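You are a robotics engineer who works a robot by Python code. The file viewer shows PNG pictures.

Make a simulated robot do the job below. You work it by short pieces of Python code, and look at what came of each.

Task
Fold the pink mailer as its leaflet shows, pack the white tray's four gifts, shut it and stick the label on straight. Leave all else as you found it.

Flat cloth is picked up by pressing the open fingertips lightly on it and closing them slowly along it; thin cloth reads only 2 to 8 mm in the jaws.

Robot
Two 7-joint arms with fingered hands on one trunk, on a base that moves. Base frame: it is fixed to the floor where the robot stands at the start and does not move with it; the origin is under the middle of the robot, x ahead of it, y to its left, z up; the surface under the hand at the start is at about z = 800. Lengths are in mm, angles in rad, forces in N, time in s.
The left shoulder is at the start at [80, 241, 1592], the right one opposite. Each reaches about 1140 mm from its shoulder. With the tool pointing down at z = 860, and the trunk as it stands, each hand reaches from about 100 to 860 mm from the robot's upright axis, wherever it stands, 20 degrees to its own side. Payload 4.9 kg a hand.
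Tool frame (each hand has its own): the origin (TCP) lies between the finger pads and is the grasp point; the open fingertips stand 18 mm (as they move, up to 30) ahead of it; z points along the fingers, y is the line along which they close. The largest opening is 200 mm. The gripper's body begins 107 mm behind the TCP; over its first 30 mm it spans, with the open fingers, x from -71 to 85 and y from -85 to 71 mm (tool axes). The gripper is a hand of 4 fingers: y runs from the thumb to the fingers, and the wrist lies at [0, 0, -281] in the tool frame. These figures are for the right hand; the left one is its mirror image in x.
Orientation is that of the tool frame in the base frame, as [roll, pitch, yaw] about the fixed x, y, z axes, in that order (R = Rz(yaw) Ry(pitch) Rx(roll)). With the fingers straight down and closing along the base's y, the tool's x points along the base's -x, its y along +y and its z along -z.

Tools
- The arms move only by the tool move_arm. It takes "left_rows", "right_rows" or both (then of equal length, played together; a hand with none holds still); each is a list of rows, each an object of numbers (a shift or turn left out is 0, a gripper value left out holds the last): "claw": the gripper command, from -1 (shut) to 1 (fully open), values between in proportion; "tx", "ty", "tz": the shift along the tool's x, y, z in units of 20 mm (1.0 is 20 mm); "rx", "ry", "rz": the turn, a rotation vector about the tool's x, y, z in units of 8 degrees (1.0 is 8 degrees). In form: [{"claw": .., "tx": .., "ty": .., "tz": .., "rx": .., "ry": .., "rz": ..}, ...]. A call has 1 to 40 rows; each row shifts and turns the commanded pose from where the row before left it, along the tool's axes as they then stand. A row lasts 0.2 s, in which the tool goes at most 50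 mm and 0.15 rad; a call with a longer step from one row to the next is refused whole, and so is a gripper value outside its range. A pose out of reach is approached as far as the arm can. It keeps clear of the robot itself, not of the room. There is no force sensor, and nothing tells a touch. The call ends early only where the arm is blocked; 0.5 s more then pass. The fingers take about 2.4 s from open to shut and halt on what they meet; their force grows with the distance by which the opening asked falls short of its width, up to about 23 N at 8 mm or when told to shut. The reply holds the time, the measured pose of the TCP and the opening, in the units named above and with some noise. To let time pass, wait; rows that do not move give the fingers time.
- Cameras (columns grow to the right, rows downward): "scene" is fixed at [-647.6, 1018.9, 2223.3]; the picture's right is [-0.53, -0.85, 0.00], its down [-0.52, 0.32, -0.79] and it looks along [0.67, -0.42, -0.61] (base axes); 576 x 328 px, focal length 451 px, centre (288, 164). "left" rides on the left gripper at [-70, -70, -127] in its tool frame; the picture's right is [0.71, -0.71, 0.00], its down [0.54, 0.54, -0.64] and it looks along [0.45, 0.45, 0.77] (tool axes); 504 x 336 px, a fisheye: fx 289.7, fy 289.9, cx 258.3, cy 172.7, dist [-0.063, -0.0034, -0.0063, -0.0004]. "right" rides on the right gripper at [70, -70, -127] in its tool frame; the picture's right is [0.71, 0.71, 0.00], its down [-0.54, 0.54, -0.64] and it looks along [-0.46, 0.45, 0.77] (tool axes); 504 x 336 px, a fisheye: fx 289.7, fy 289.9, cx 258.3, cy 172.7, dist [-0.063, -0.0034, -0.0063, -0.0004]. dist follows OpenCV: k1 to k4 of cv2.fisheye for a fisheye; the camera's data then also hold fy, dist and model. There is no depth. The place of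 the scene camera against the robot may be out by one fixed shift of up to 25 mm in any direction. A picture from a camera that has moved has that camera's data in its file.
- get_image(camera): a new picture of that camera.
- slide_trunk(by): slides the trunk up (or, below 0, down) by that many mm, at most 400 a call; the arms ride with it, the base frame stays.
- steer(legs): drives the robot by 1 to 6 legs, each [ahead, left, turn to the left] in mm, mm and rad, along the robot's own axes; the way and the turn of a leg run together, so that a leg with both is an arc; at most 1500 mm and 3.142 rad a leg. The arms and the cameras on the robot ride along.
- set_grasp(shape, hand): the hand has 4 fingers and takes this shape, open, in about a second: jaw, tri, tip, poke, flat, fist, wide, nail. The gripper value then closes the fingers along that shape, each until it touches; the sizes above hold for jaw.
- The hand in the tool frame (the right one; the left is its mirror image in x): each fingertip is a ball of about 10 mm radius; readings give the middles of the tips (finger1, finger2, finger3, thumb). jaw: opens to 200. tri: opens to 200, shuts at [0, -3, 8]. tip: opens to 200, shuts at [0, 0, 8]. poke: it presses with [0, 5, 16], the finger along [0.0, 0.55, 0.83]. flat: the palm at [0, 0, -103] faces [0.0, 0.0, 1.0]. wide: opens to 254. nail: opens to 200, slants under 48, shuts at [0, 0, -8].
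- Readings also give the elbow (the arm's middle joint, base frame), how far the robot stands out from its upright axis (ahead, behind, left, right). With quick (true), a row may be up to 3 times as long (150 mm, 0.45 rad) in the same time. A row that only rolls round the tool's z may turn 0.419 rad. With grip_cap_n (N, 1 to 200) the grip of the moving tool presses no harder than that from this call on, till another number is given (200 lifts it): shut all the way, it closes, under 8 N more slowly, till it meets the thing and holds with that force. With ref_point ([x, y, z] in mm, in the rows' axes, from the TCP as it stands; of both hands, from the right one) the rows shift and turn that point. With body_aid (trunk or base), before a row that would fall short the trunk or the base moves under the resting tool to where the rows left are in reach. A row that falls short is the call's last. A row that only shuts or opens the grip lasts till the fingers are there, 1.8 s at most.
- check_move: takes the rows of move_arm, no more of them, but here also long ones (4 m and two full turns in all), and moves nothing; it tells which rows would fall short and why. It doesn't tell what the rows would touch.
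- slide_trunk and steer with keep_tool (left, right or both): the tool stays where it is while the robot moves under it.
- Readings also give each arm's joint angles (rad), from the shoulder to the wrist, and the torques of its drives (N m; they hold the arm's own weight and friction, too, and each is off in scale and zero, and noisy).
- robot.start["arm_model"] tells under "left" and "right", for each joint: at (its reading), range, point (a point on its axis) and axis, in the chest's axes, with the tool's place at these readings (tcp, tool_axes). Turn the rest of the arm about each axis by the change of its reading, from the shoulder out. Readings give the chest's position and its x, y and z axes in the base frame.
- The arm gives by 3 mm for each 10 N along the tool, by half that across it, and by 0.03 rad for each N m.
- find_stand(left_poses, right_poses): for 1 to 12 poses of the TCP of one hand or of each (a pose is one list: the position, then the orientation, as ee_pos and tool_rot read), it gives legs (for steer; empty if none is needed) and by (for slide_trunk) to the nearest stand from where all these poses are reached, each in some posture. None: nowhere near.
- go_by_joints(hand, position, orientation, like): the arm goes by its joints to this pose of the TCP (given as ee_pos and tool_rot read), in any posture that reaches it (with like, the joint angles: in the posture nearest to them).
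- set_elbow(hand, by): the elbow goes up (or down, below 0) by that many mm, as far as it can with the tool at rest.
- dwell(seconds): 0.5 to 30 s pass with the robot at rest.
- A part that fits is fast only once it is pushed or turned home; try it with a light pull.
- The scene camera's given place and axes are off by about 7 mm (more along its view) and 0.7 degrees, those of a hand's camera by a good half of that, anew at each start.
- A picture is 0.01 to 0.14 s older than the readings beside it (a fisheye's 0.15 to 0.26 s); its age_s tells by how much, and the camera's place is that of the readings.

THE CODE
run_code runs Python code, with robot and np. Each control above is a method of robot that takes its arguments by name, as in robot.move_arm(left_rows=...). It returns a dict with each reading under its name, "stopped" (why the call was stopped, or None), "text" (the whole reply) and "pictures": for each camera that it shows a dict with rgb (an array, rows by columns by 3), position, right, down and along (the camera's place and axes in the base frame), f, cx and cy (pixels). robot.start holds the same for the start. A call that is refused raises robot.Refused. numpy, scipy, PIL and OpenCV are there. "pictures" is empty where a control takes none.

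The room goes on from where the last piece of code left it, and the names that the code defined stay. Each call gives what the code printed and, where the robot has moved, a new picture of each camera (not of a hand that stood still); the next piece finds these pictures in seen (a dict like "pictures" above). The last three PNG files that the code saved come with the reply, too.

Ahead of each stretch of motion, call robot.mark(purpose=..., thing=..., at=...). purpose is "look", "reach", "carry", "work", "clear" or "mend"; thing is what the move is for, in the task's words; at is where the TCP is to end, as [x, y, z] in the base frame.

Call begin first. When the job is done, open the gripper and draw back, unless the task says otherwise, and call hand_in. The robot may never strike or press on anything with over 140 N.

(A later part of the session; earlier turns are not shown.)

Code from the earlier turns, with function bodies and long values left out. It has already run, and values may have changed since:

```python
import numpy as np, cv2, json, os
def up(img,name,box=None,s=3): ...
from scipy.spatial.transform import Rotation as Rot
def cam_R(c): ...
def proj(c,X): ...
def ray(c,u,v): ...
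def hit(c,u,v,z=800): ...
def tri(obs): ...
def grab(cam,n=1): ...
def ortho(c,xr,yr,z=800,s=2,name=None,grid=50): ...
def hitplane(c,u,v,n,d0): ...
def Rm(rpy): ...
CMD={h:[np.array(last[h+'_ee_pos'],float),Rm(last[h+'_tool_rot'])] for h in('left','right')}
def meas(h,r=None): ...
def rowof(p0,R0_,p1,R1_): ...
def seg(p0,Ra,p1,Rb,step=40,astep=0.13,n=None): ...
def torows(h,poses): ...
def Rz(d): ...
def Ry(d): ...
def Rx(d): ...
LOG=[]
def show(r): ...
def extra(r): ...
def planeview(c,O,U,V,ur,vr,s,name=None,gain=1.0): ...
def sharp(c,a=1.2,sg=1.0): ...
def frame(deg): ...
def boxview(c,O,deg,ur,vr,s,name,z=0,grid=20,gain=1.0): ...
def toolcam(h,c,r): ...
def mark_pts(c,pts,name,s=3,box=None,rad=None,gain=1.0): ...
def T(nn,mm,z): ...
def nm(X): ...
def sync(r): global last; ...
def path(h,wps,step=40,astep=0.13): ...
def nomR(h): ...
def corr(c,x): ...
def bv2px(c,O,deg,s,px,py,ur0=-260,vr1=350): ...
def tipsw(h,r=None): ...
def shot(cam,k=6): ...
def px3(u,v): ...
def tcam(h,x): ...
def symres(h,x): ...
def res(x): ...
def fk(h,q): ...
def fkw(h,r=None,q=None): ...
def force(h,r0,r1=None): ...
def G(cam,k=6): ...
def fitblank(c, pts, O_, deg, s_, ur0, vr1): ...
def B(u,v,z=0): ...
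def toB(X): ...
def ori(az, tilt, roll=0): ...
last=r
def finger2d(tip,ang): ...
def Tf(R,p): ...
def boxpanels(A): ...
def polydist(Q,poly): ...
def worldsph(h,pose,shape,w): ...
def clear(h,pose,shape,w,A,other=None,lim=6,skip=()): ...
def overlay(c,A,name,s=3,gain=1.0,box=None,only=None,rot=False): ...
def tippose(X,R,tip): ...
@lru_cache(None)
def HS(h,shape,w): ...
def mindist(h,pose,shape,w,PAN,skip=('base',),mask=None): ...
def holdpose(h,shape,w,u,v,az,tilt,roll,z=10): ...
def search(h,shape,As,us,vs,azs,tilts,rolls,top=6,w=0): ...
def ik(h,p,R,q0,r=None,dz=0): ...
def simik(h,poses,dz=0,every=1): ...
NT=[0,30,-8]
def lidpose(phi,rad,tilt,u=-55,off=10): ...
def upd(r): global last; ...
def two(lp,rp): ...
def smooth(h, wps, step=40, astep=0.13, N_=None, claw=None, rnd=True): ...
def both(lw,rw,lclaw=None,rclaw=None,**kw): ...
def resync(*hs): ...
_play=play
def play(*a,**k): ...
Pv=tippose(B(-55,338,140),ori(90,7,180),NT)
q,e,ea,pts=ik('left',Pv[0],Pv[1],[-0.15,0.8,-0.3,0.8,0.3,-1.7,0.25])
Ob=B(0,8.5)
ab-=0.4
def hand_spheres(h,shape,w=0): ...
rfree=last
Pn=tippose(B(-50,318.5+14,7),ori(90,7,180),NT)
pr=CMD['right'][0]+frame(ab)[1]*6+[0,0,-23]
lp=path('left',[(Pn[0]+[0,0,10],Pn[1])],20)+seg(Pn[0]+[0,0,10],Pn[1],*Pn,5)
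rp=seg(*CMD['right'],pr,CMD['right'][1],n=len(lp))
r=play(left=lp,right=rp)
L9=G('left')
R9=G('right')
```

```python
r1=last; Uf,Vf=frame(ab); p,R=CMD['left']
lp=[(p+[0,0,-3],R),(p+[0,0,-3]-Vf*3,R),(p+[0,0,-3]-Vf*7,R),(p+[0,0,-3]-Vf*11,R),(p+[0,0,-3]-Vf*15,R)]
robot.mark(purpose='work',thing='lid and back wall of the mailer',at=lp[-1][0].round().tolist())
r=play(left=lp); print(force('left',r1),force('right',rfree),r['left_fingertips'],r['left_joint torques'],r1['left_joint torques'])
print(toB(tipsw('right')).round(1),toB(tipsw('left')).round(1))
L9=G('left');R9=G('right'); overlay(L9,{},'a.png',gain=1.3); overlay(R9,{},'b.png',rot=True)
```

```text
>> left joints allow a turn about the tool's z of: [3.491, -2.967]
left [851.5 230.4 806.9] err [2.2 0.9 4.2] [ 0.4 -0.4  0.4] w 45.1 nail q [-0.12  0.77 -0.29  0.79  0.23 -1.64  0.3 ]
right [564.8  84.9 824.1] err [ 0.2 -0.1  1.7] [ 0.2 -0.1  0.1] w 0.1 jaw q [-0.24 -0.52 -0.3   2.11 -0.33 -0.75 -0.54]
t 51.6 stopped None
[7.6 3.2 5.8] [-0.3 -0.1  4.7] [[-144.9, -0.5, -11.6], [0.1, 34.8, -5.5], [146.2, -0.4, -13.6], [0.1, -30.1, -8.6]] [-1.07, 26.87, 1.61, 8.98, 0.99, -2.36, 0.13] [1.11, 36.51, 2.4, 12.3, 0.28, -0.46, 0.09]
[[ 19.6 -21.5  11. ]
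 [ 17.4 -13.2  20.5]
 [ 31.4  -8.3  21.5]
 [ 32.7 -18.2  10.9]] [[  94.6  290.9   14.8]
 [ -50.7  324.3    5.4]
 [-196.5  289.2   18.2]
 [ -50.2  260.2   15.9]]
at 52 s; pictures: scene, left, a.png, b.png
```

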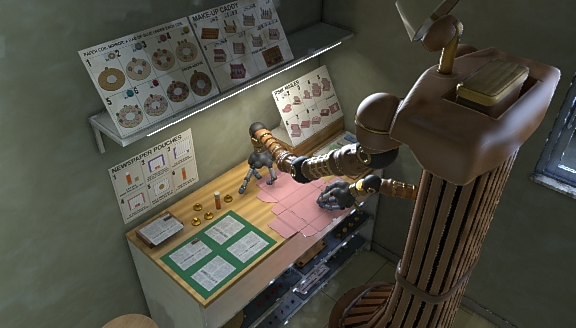

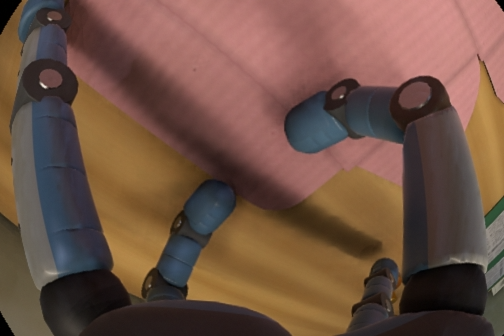

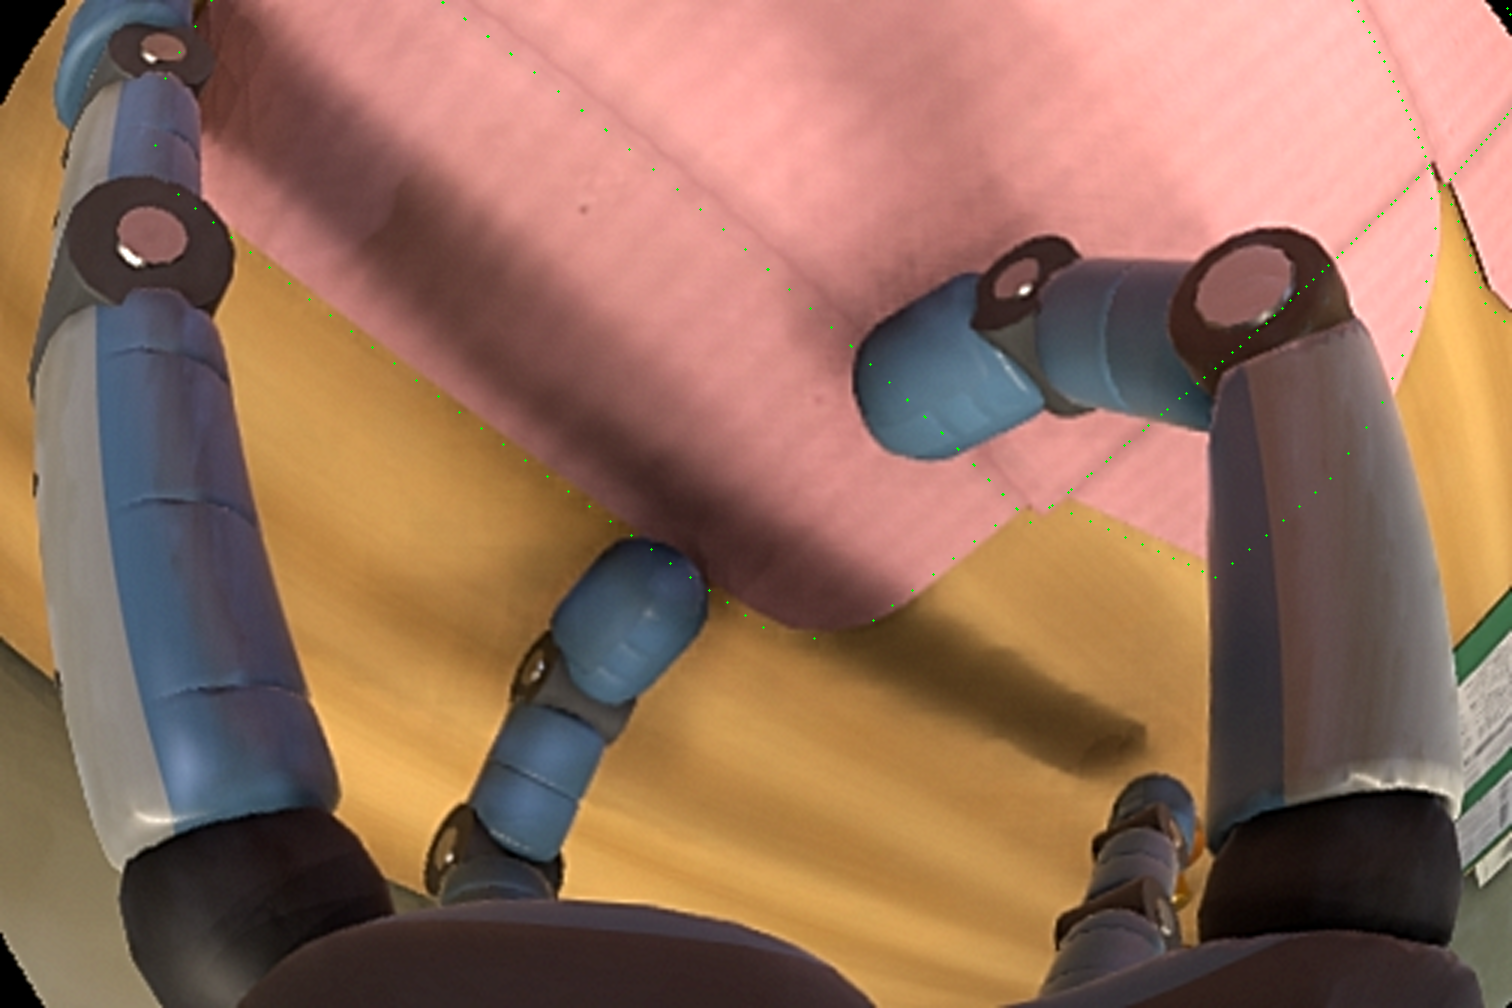

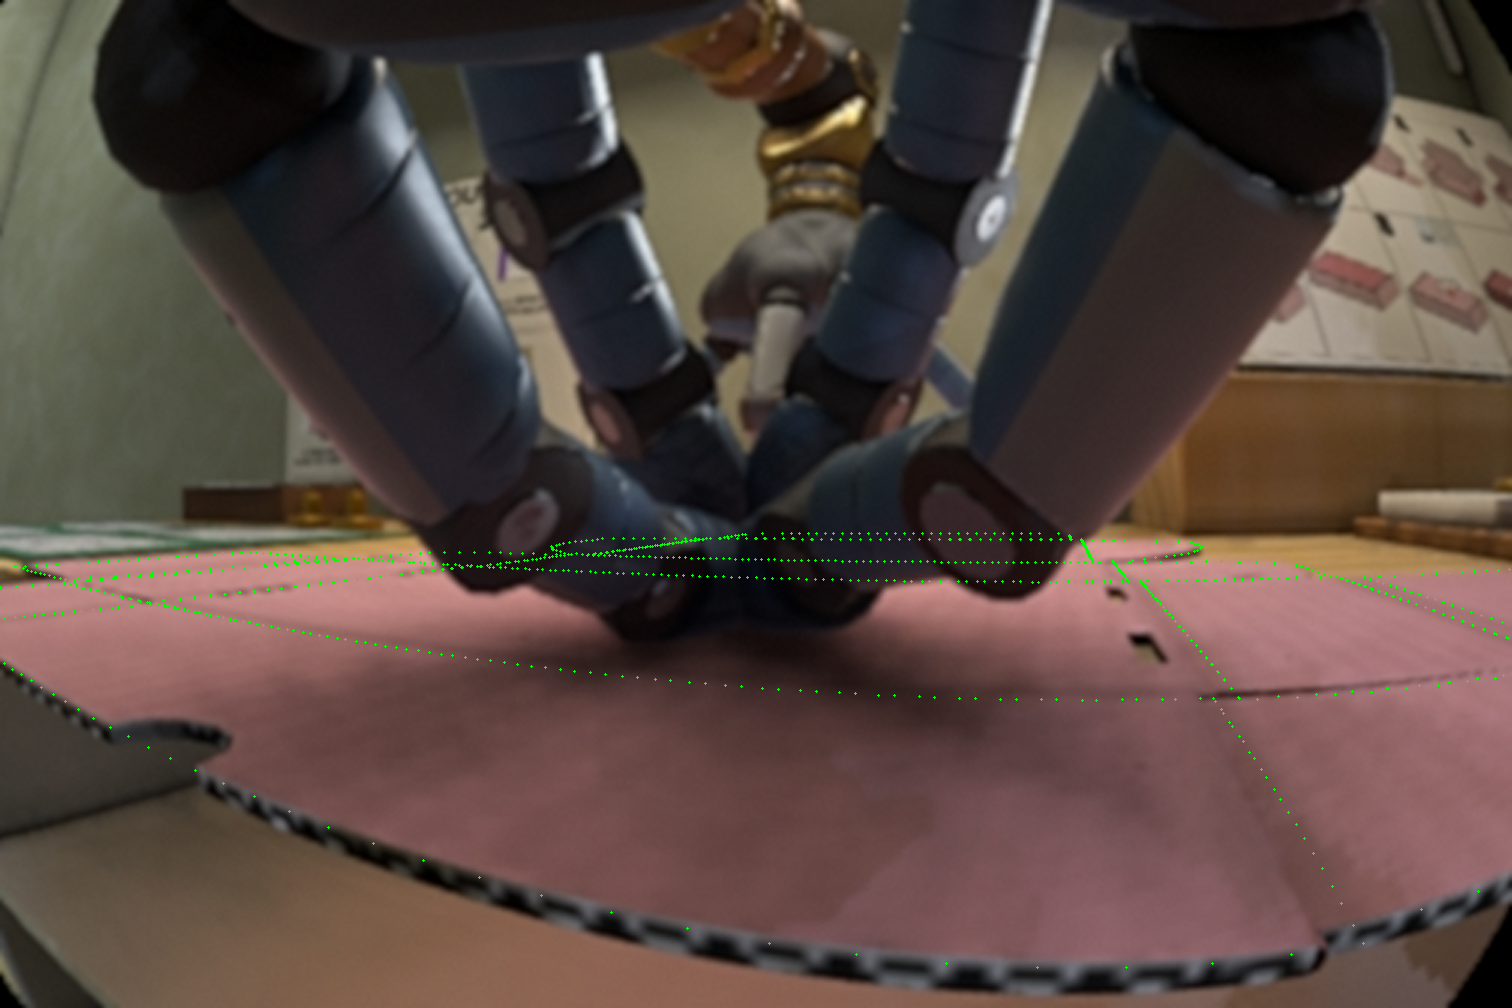

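```python
p,R=CMD['left']; lp=[]
for a in(4,8,13,19,25,31):
    a_=np.radians(a); lp.append((p+[0,0,57*np.sin(a_)+2]-Vf*57*(1-np.cos(a_)),R))
robot.mark(purpose='work',thing='lid and back wall of the mailer',at=lp[-1][0].round().tolist())
r=play(left=lp); print(force('left',r1),force('right',rfree),r['left_fingertips'])
print(toB(tipsw('right')).round(1),toB(tipsw('left')).round(1))
L9=G('left');R9=G('right'); overlay(L9,{},'a.png',gain=1.3); overlay(R9,{},'b.png',rot=True)
```

```text
>> left joints allow a turn about the tool's z of: [3.491, -2.967]
left [842.1 228.4 835.1] err [0.7 0.7 1. ] [0.2 0.3 0.2] w 41.3 nail q [-0.11  0.73 -0.28  0.92  0.22 -1.75  0.31]
right [564.2  84.7 824.6] err [-0.4 -0.3  2.2] [ 0.2 -0.1  0.1] w 0.1 jaw q [-0.24 -0.52 -0.3   2.11 -0.33 -0.75 -0.54]
t 53.3 stopped None
[0.3 1.9 0.9] [0.1 0.8 4. ] [[-144.9, -0.5, -11.6], [-0.3, 29.6, -8.1], [146.2, -0.4, -13.6], [0.1, -30.1, -8.6]]
[[ 19.7 -22.1  11.5]
 [ 17.4 -13.8  21. ]
 [ 30.4  -9.2  22.5]
 [ 32.8 -18.8  11.4]] [[  94.5  281.    42.9]
 [ -50.3  309.9   36.4]
 [-196.6  280.2   46.4]
 [ -50.4  250.7   44.4]]
at 53 s; pictures: scene, left, a.png, b.png
```

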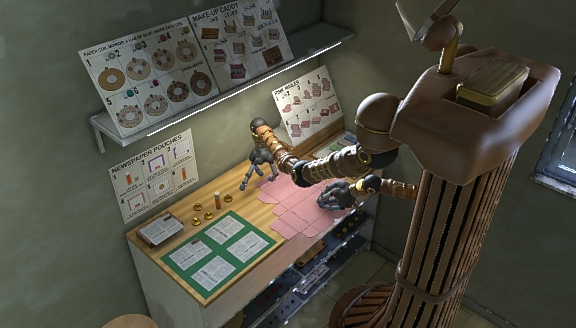

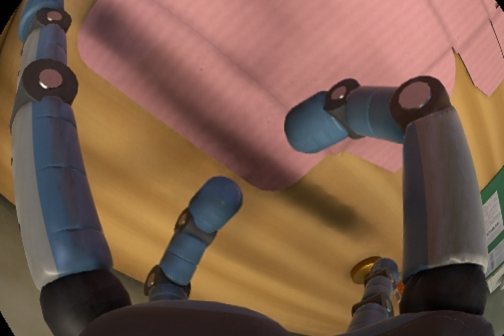

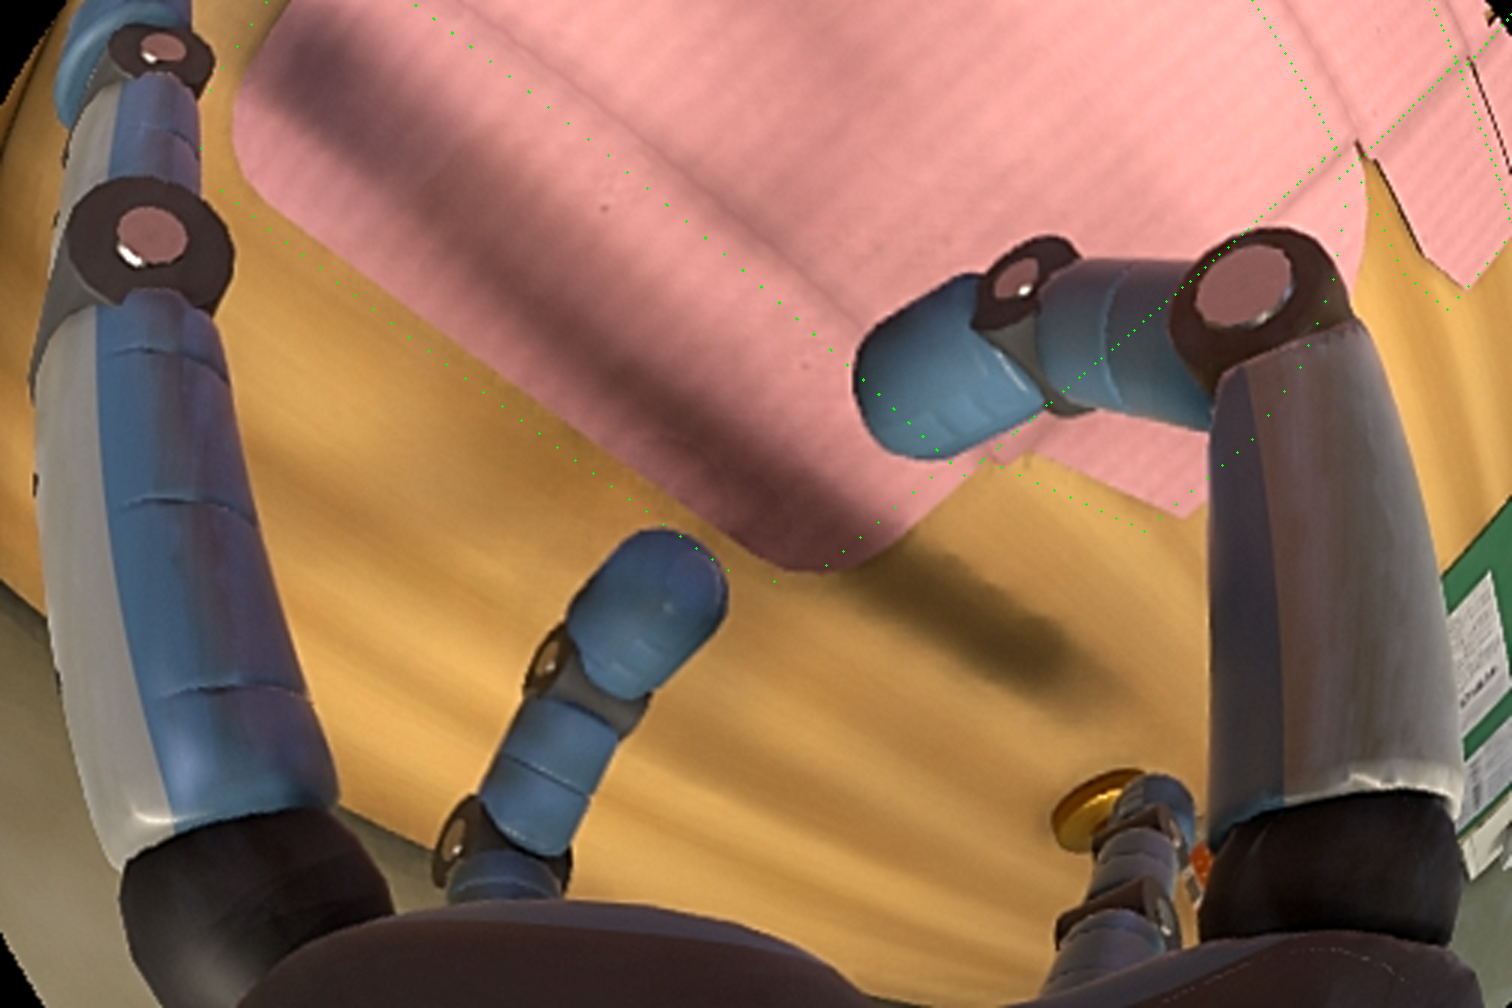

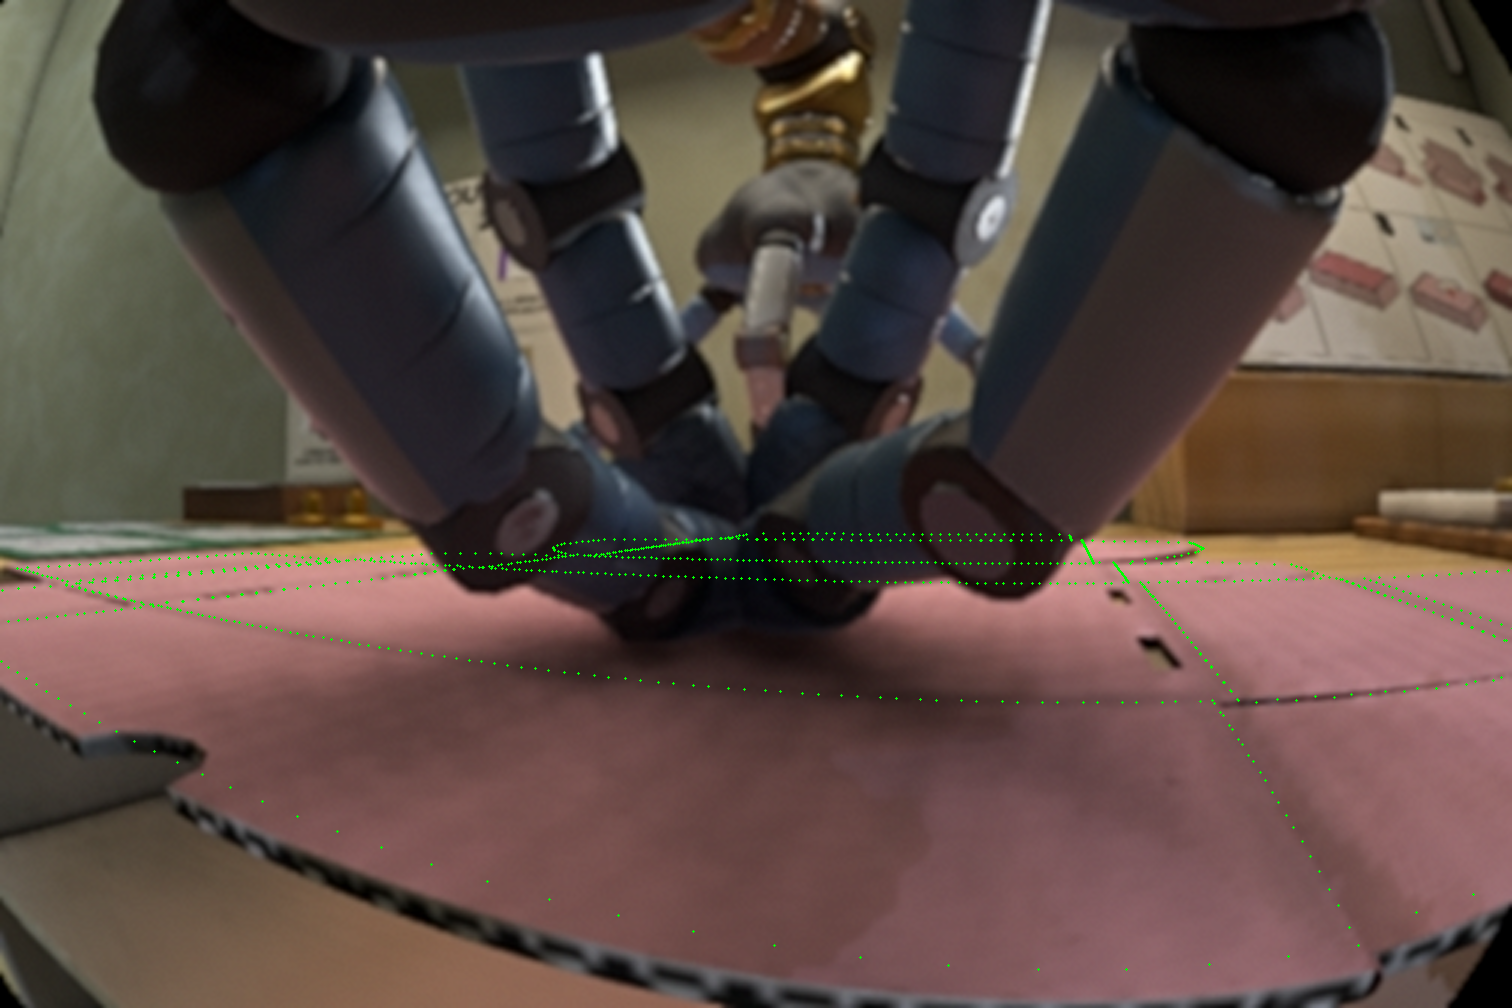

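```python
boxview(sharp(L9),Ob,ab,(-200,120),(100,380),4,'a.png',gain=1.2); boxview(sharp(R9),Ob,ab,(-140,200),(-140,100),4,'b.png',gain=1.3)
up(sharp(L9)['rgb'],'c.png',(150,60,400,260),6)
```

```text
at 53 s; pictures: a.png, b.png, c.png
```

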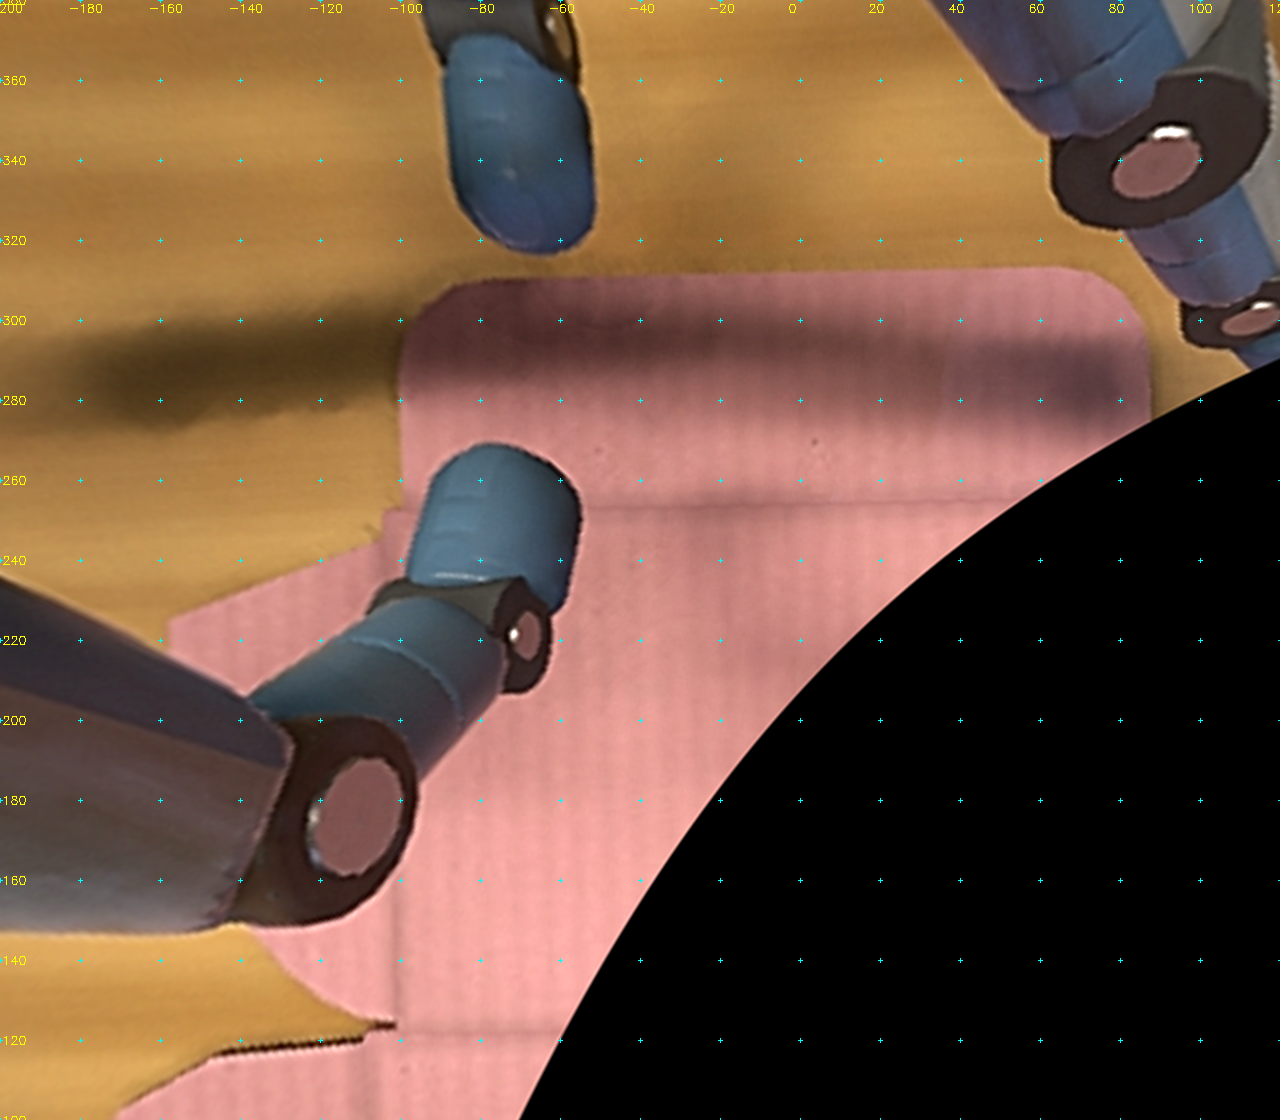

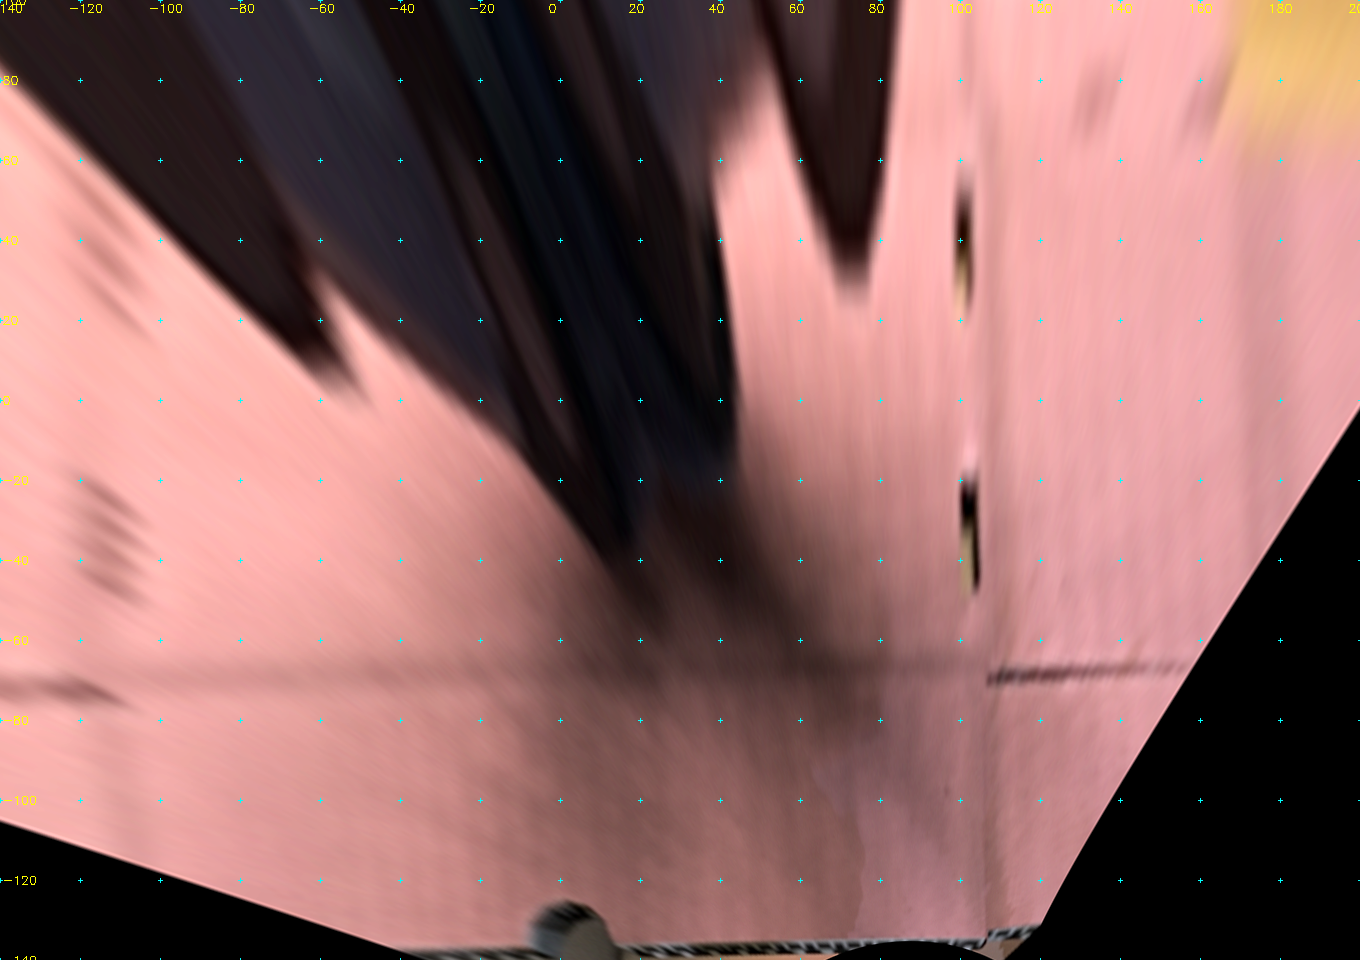

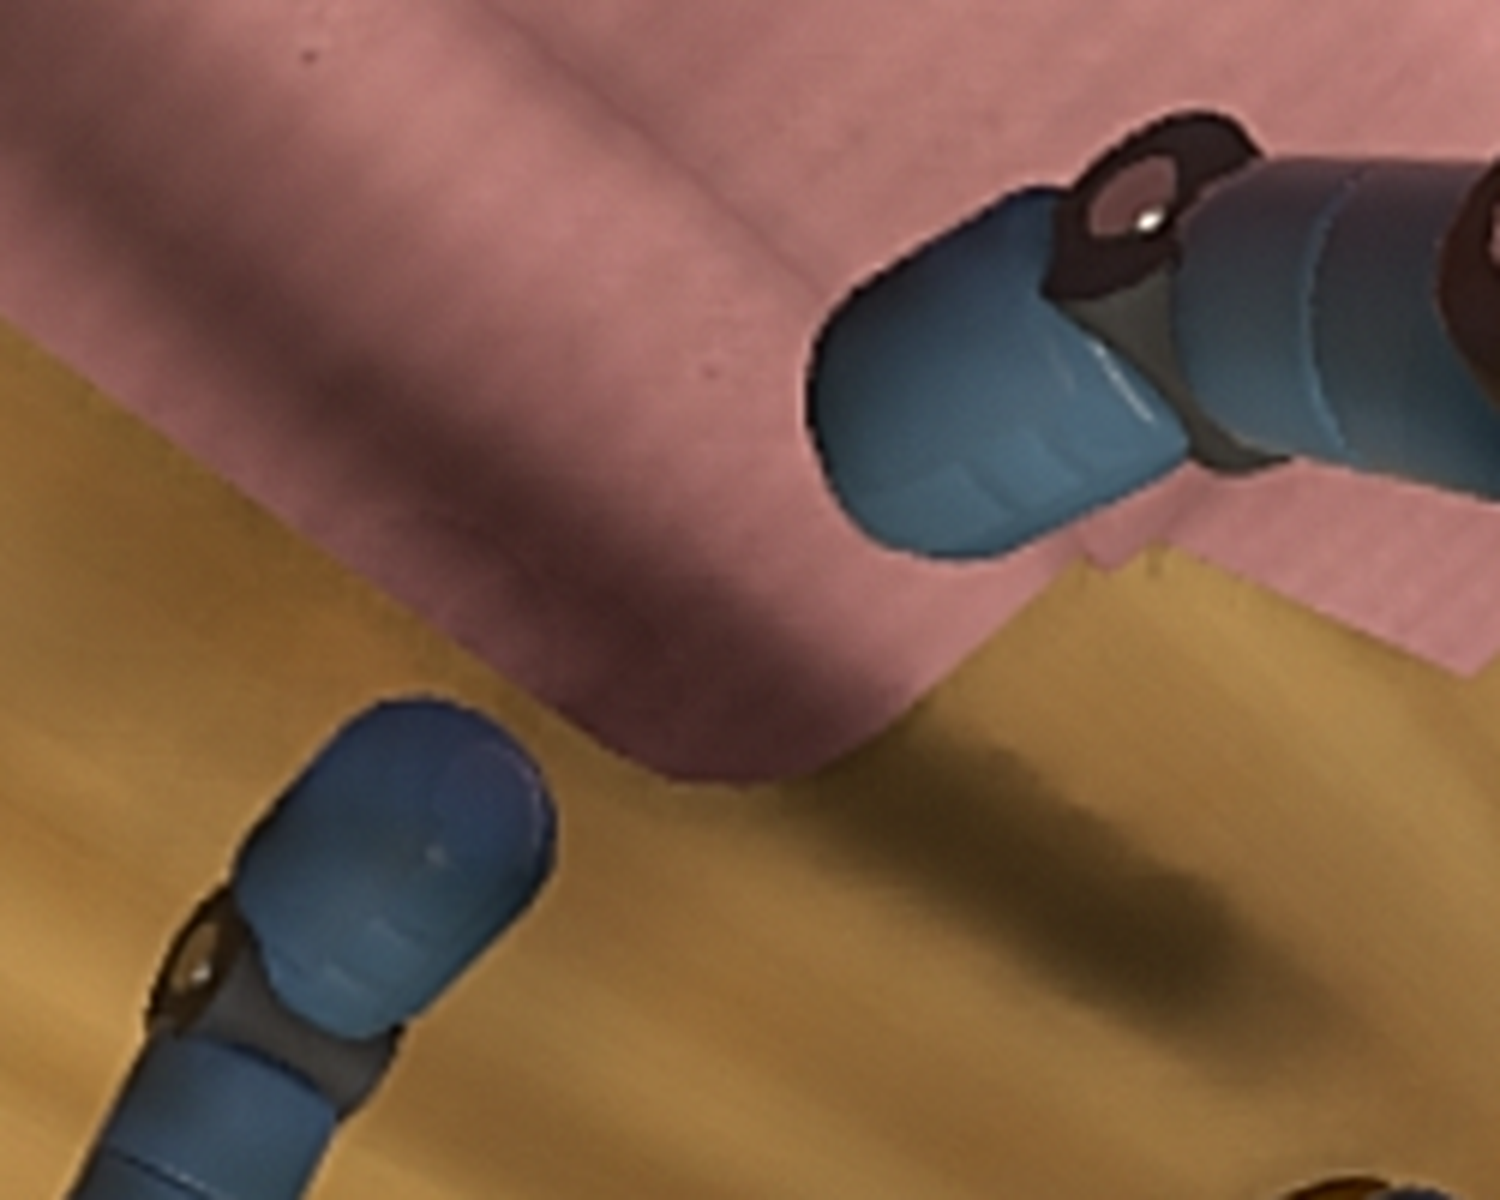

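```python
Ob=B(0,-5.3); ab+=1.2; Uf,Vf=frame(ab)
Pa=tippose(B(-20,318+15,22),ori(90,2.5,180),NT); Pb=tippose(B(-20,318+14,7.2),ori(90,2.5,180),NT)
print(clear('left',Pb,'nail',40,{},lim=20))
lp=path('left',[Pa],25)+seg(*Pa,*Pb,5)
simik('left',lp,every=10)
robot.mark(purpose='mend',thing='lid and back wall of the mailer',at=Pb[0].round().tolist())
r=play(left=lp,right=[(CMD['right'][0]+[0,0,-2],CMD['right'][1])]); print(force('left',r1),force('right',rfree),r['left_fingertips'],r['left_joint torques'])
print(toB(tipsw('right')).round(1),toB(tipsw('left')).round(1))
L9=G('left'); overlay(L9,{},'a.png',gain=1.3)
```

```text
[('tuck', 'thtip', 0), ('table', 'f2tip', 0), ('tuck', 'thd', 2), ('lid', 'thd', 3), ('lid', 'thtip', 4), ('tuck', 'f2tip', 5), ('lid', 'thm', 8), ('tuck', 'f2d', 11), ('tuck', 'thm', 12)]
0 [-0.12  0.73 -0.29  0.9   0.22 -1.69  0.33] 0.0 0.0 elbow [ 506.  126. 1132.] wrist [ 898.  -10. 1109.]
4 [-0.14  0.74 -0.29  0.84  0.21 -1.6   0.35] 0.0 0.0 elbow [ 506.  118. 1133.] wrist [ 894.  -21. 1087.]
  >> left joints allow a turn about the tool's z of: [3.491, -2.793]
  >> right joints allow a turn about the tool's z of: [0.524, -3.491]
left [863.  209.1 804.4] err [-0.5  0.6  0.9] [0.2 0.3 0. ] w 41.3 nail q [-0.15  0.74 -0.29  0.83  0.21 -1.6   0.35]
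right [564.4  84.4 824.2] err [-0.2 -0.6  3.8] [ 0.3 -0.2  0. ] w 0.1 jaw q [-0.24 -0.52 -0.3   2.11 -0.33 -0.74 -0.54]
t 54.8 stopped None
[-1.   0.6  1.2] [-1.4 -0.1  9.9] [[-144.9, -0.5, -11.6], [-0.3, 29.6, -8.1], [146.2, -0.4, -13.6], [0.1, -30.1, -8.6]] [0.95, 35.53, 1.42, 13.66, 0.1, -0.07, 0.05]
[[ 19.4 -16.7  10.6]
 [ 17.6  -8.7  20.7]
 [ 30.6  -4.5  22.1]
 [ 32.8 -14.   11. ]] [[ 124.2  301.4   12.3]
 [ -20.4  331.3    8.1]
 [-166.8  301.6   15.7]
 [ -20.8  271.7   11.4]]
at 55 s; pictures: scene, left, a.png
```

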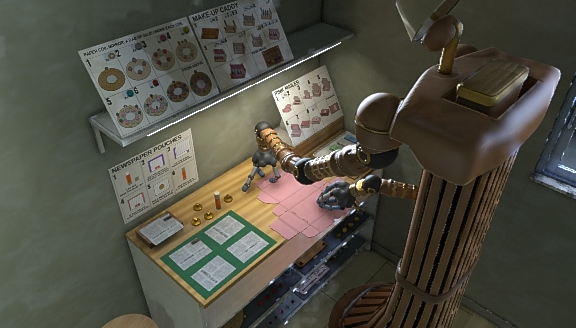

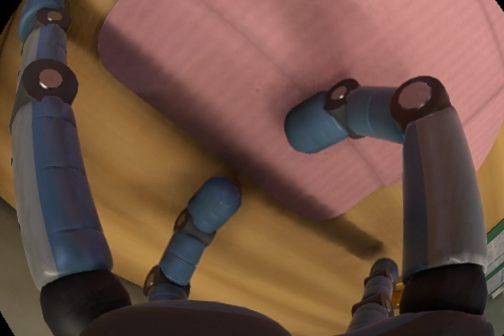

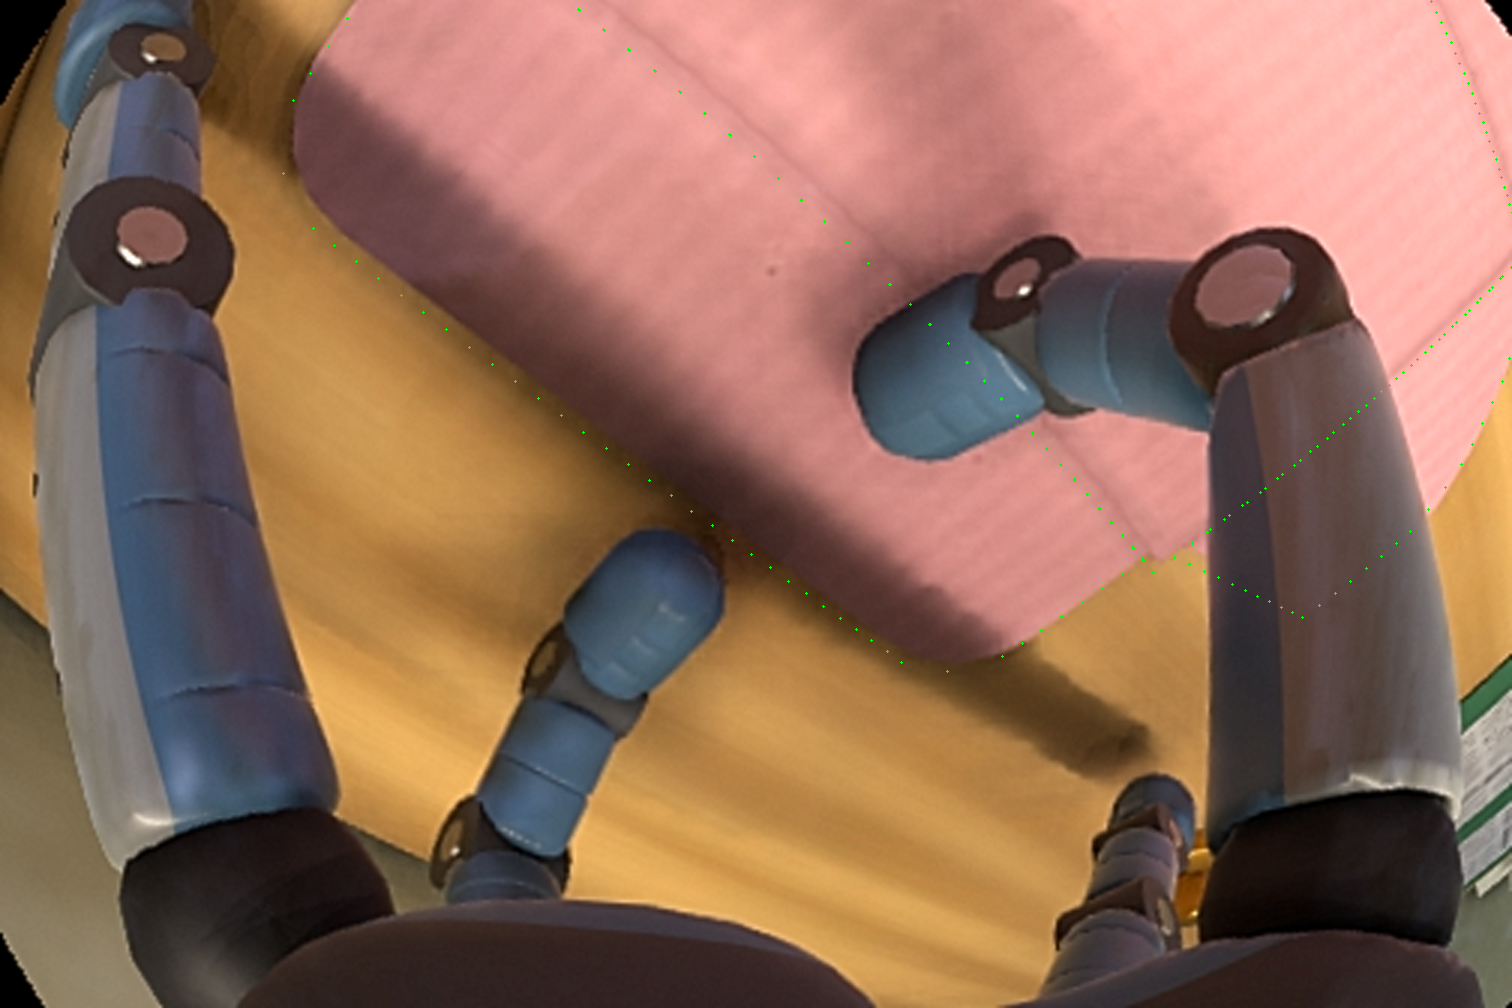

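```python
r1=last; p,R=CMD['left']
lp=[(p+[0,0,-1.2]-Vf*d,R) for d in(2,6,10,13)]
robot.mark(purpose='work',thing='lid and back wall of the mailer',at=lp[-1][0].round().tolist())
r=play(left=lp); print(force('left',r1),force('right',rfree),r['left_fingertips'],r['left_joint torques'])
print(toB(tipsw('left')).round(1))
L9=G('left'); overlay(L9,{},'a.png',gain=1.4,s=5,box=(100,40,400,260))
p,R=CMD['left']; lp=[(p+[0,0,z]-Vf*d,R) for z,d in((3,0),(7,0.5),(12,1.2))]
r=play(left=lp); print(force('left',r1),force('right',rfree),r['left_fingertips'],r['left_joint torques'])
print(toB(tipsw('left')).round(1))
L10=G('left'); overlay(L10,{},'b.png',gain=1.4,s=5,box=(100,40,400,260))
```

```text
>> left joints allow a turn about the tool's z of: [3.665, -2.793]
left [850.8 207.6 803.7] err [-0.1  2.3  1.4] [ 0.2  0.1 -0.1] w 45.3 nail q [-0.14  0.7  -0.29  0.91  0.2  -1.63  0.36]
right [564.3  84.4 824.2] err [-0.3 -0.6  3.8] [ 0.3 -0.2  0. ] w 0.1 jaw q [-0.24 -0.52 -0.3   2.11 -0.33 -0.74 -0.54]
t 56.0 stopped None
[4.4 1.6 2.4] [-1.1  0.5  9.2] [[-144.9, -0.5, -11.6], [0.4, 33.2, -7.0], [146.2, -0.4, -13.6], [0.1, -30.1, -8.6]] [-0.29, 30.55, 1.14, 12.17, 0.53, -1.14, 0.07]
[[ 122.7  289.1   11.7]
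 [ -22.6  322.7    6.2]
 [-168.4  289.5   14.9]
 [ -22.3  259.5   10.6]]
  >> left joints allow a turn about the tool's z of: [3.665, -2.793]
left [851.8 205.5 815.6] err [2.1 0.5 1.3] [0.2 0.1 0. ] w 45.4 nail q [-0.14  0.7  -0.29  0.94  0.2  -1.66  0.36]
right [564.3  84.4 824.1] err [-0.3 -0.6  3.7] [ 0.4 -0.1  0.1] w 0.1 jaw q [-0.24 -0.52 -0.3   2.11 -0.33 -0.74 -0.54]
t 57.1 stopped None
[6.7 1.9 1.3] [-1.8  0.1  9.8] [[-144.9, -0.5, -11.6], [0.8, 32.5, -7.0], [146.2, -0.4, -13.6], [0.1, -30.1, -8.6]] [-0.59, 30.02, 1.79, 11.86, 0.96, -1.78, 0.06]
[[ 125.   289.7   23.6]
 [ -20.7  322.4   18.1]
 [-166.1  289.8   26.8]
 [ -20.   259.9   22.5]]
at 57 s; pictures: scene, left, a.png, b.png
```

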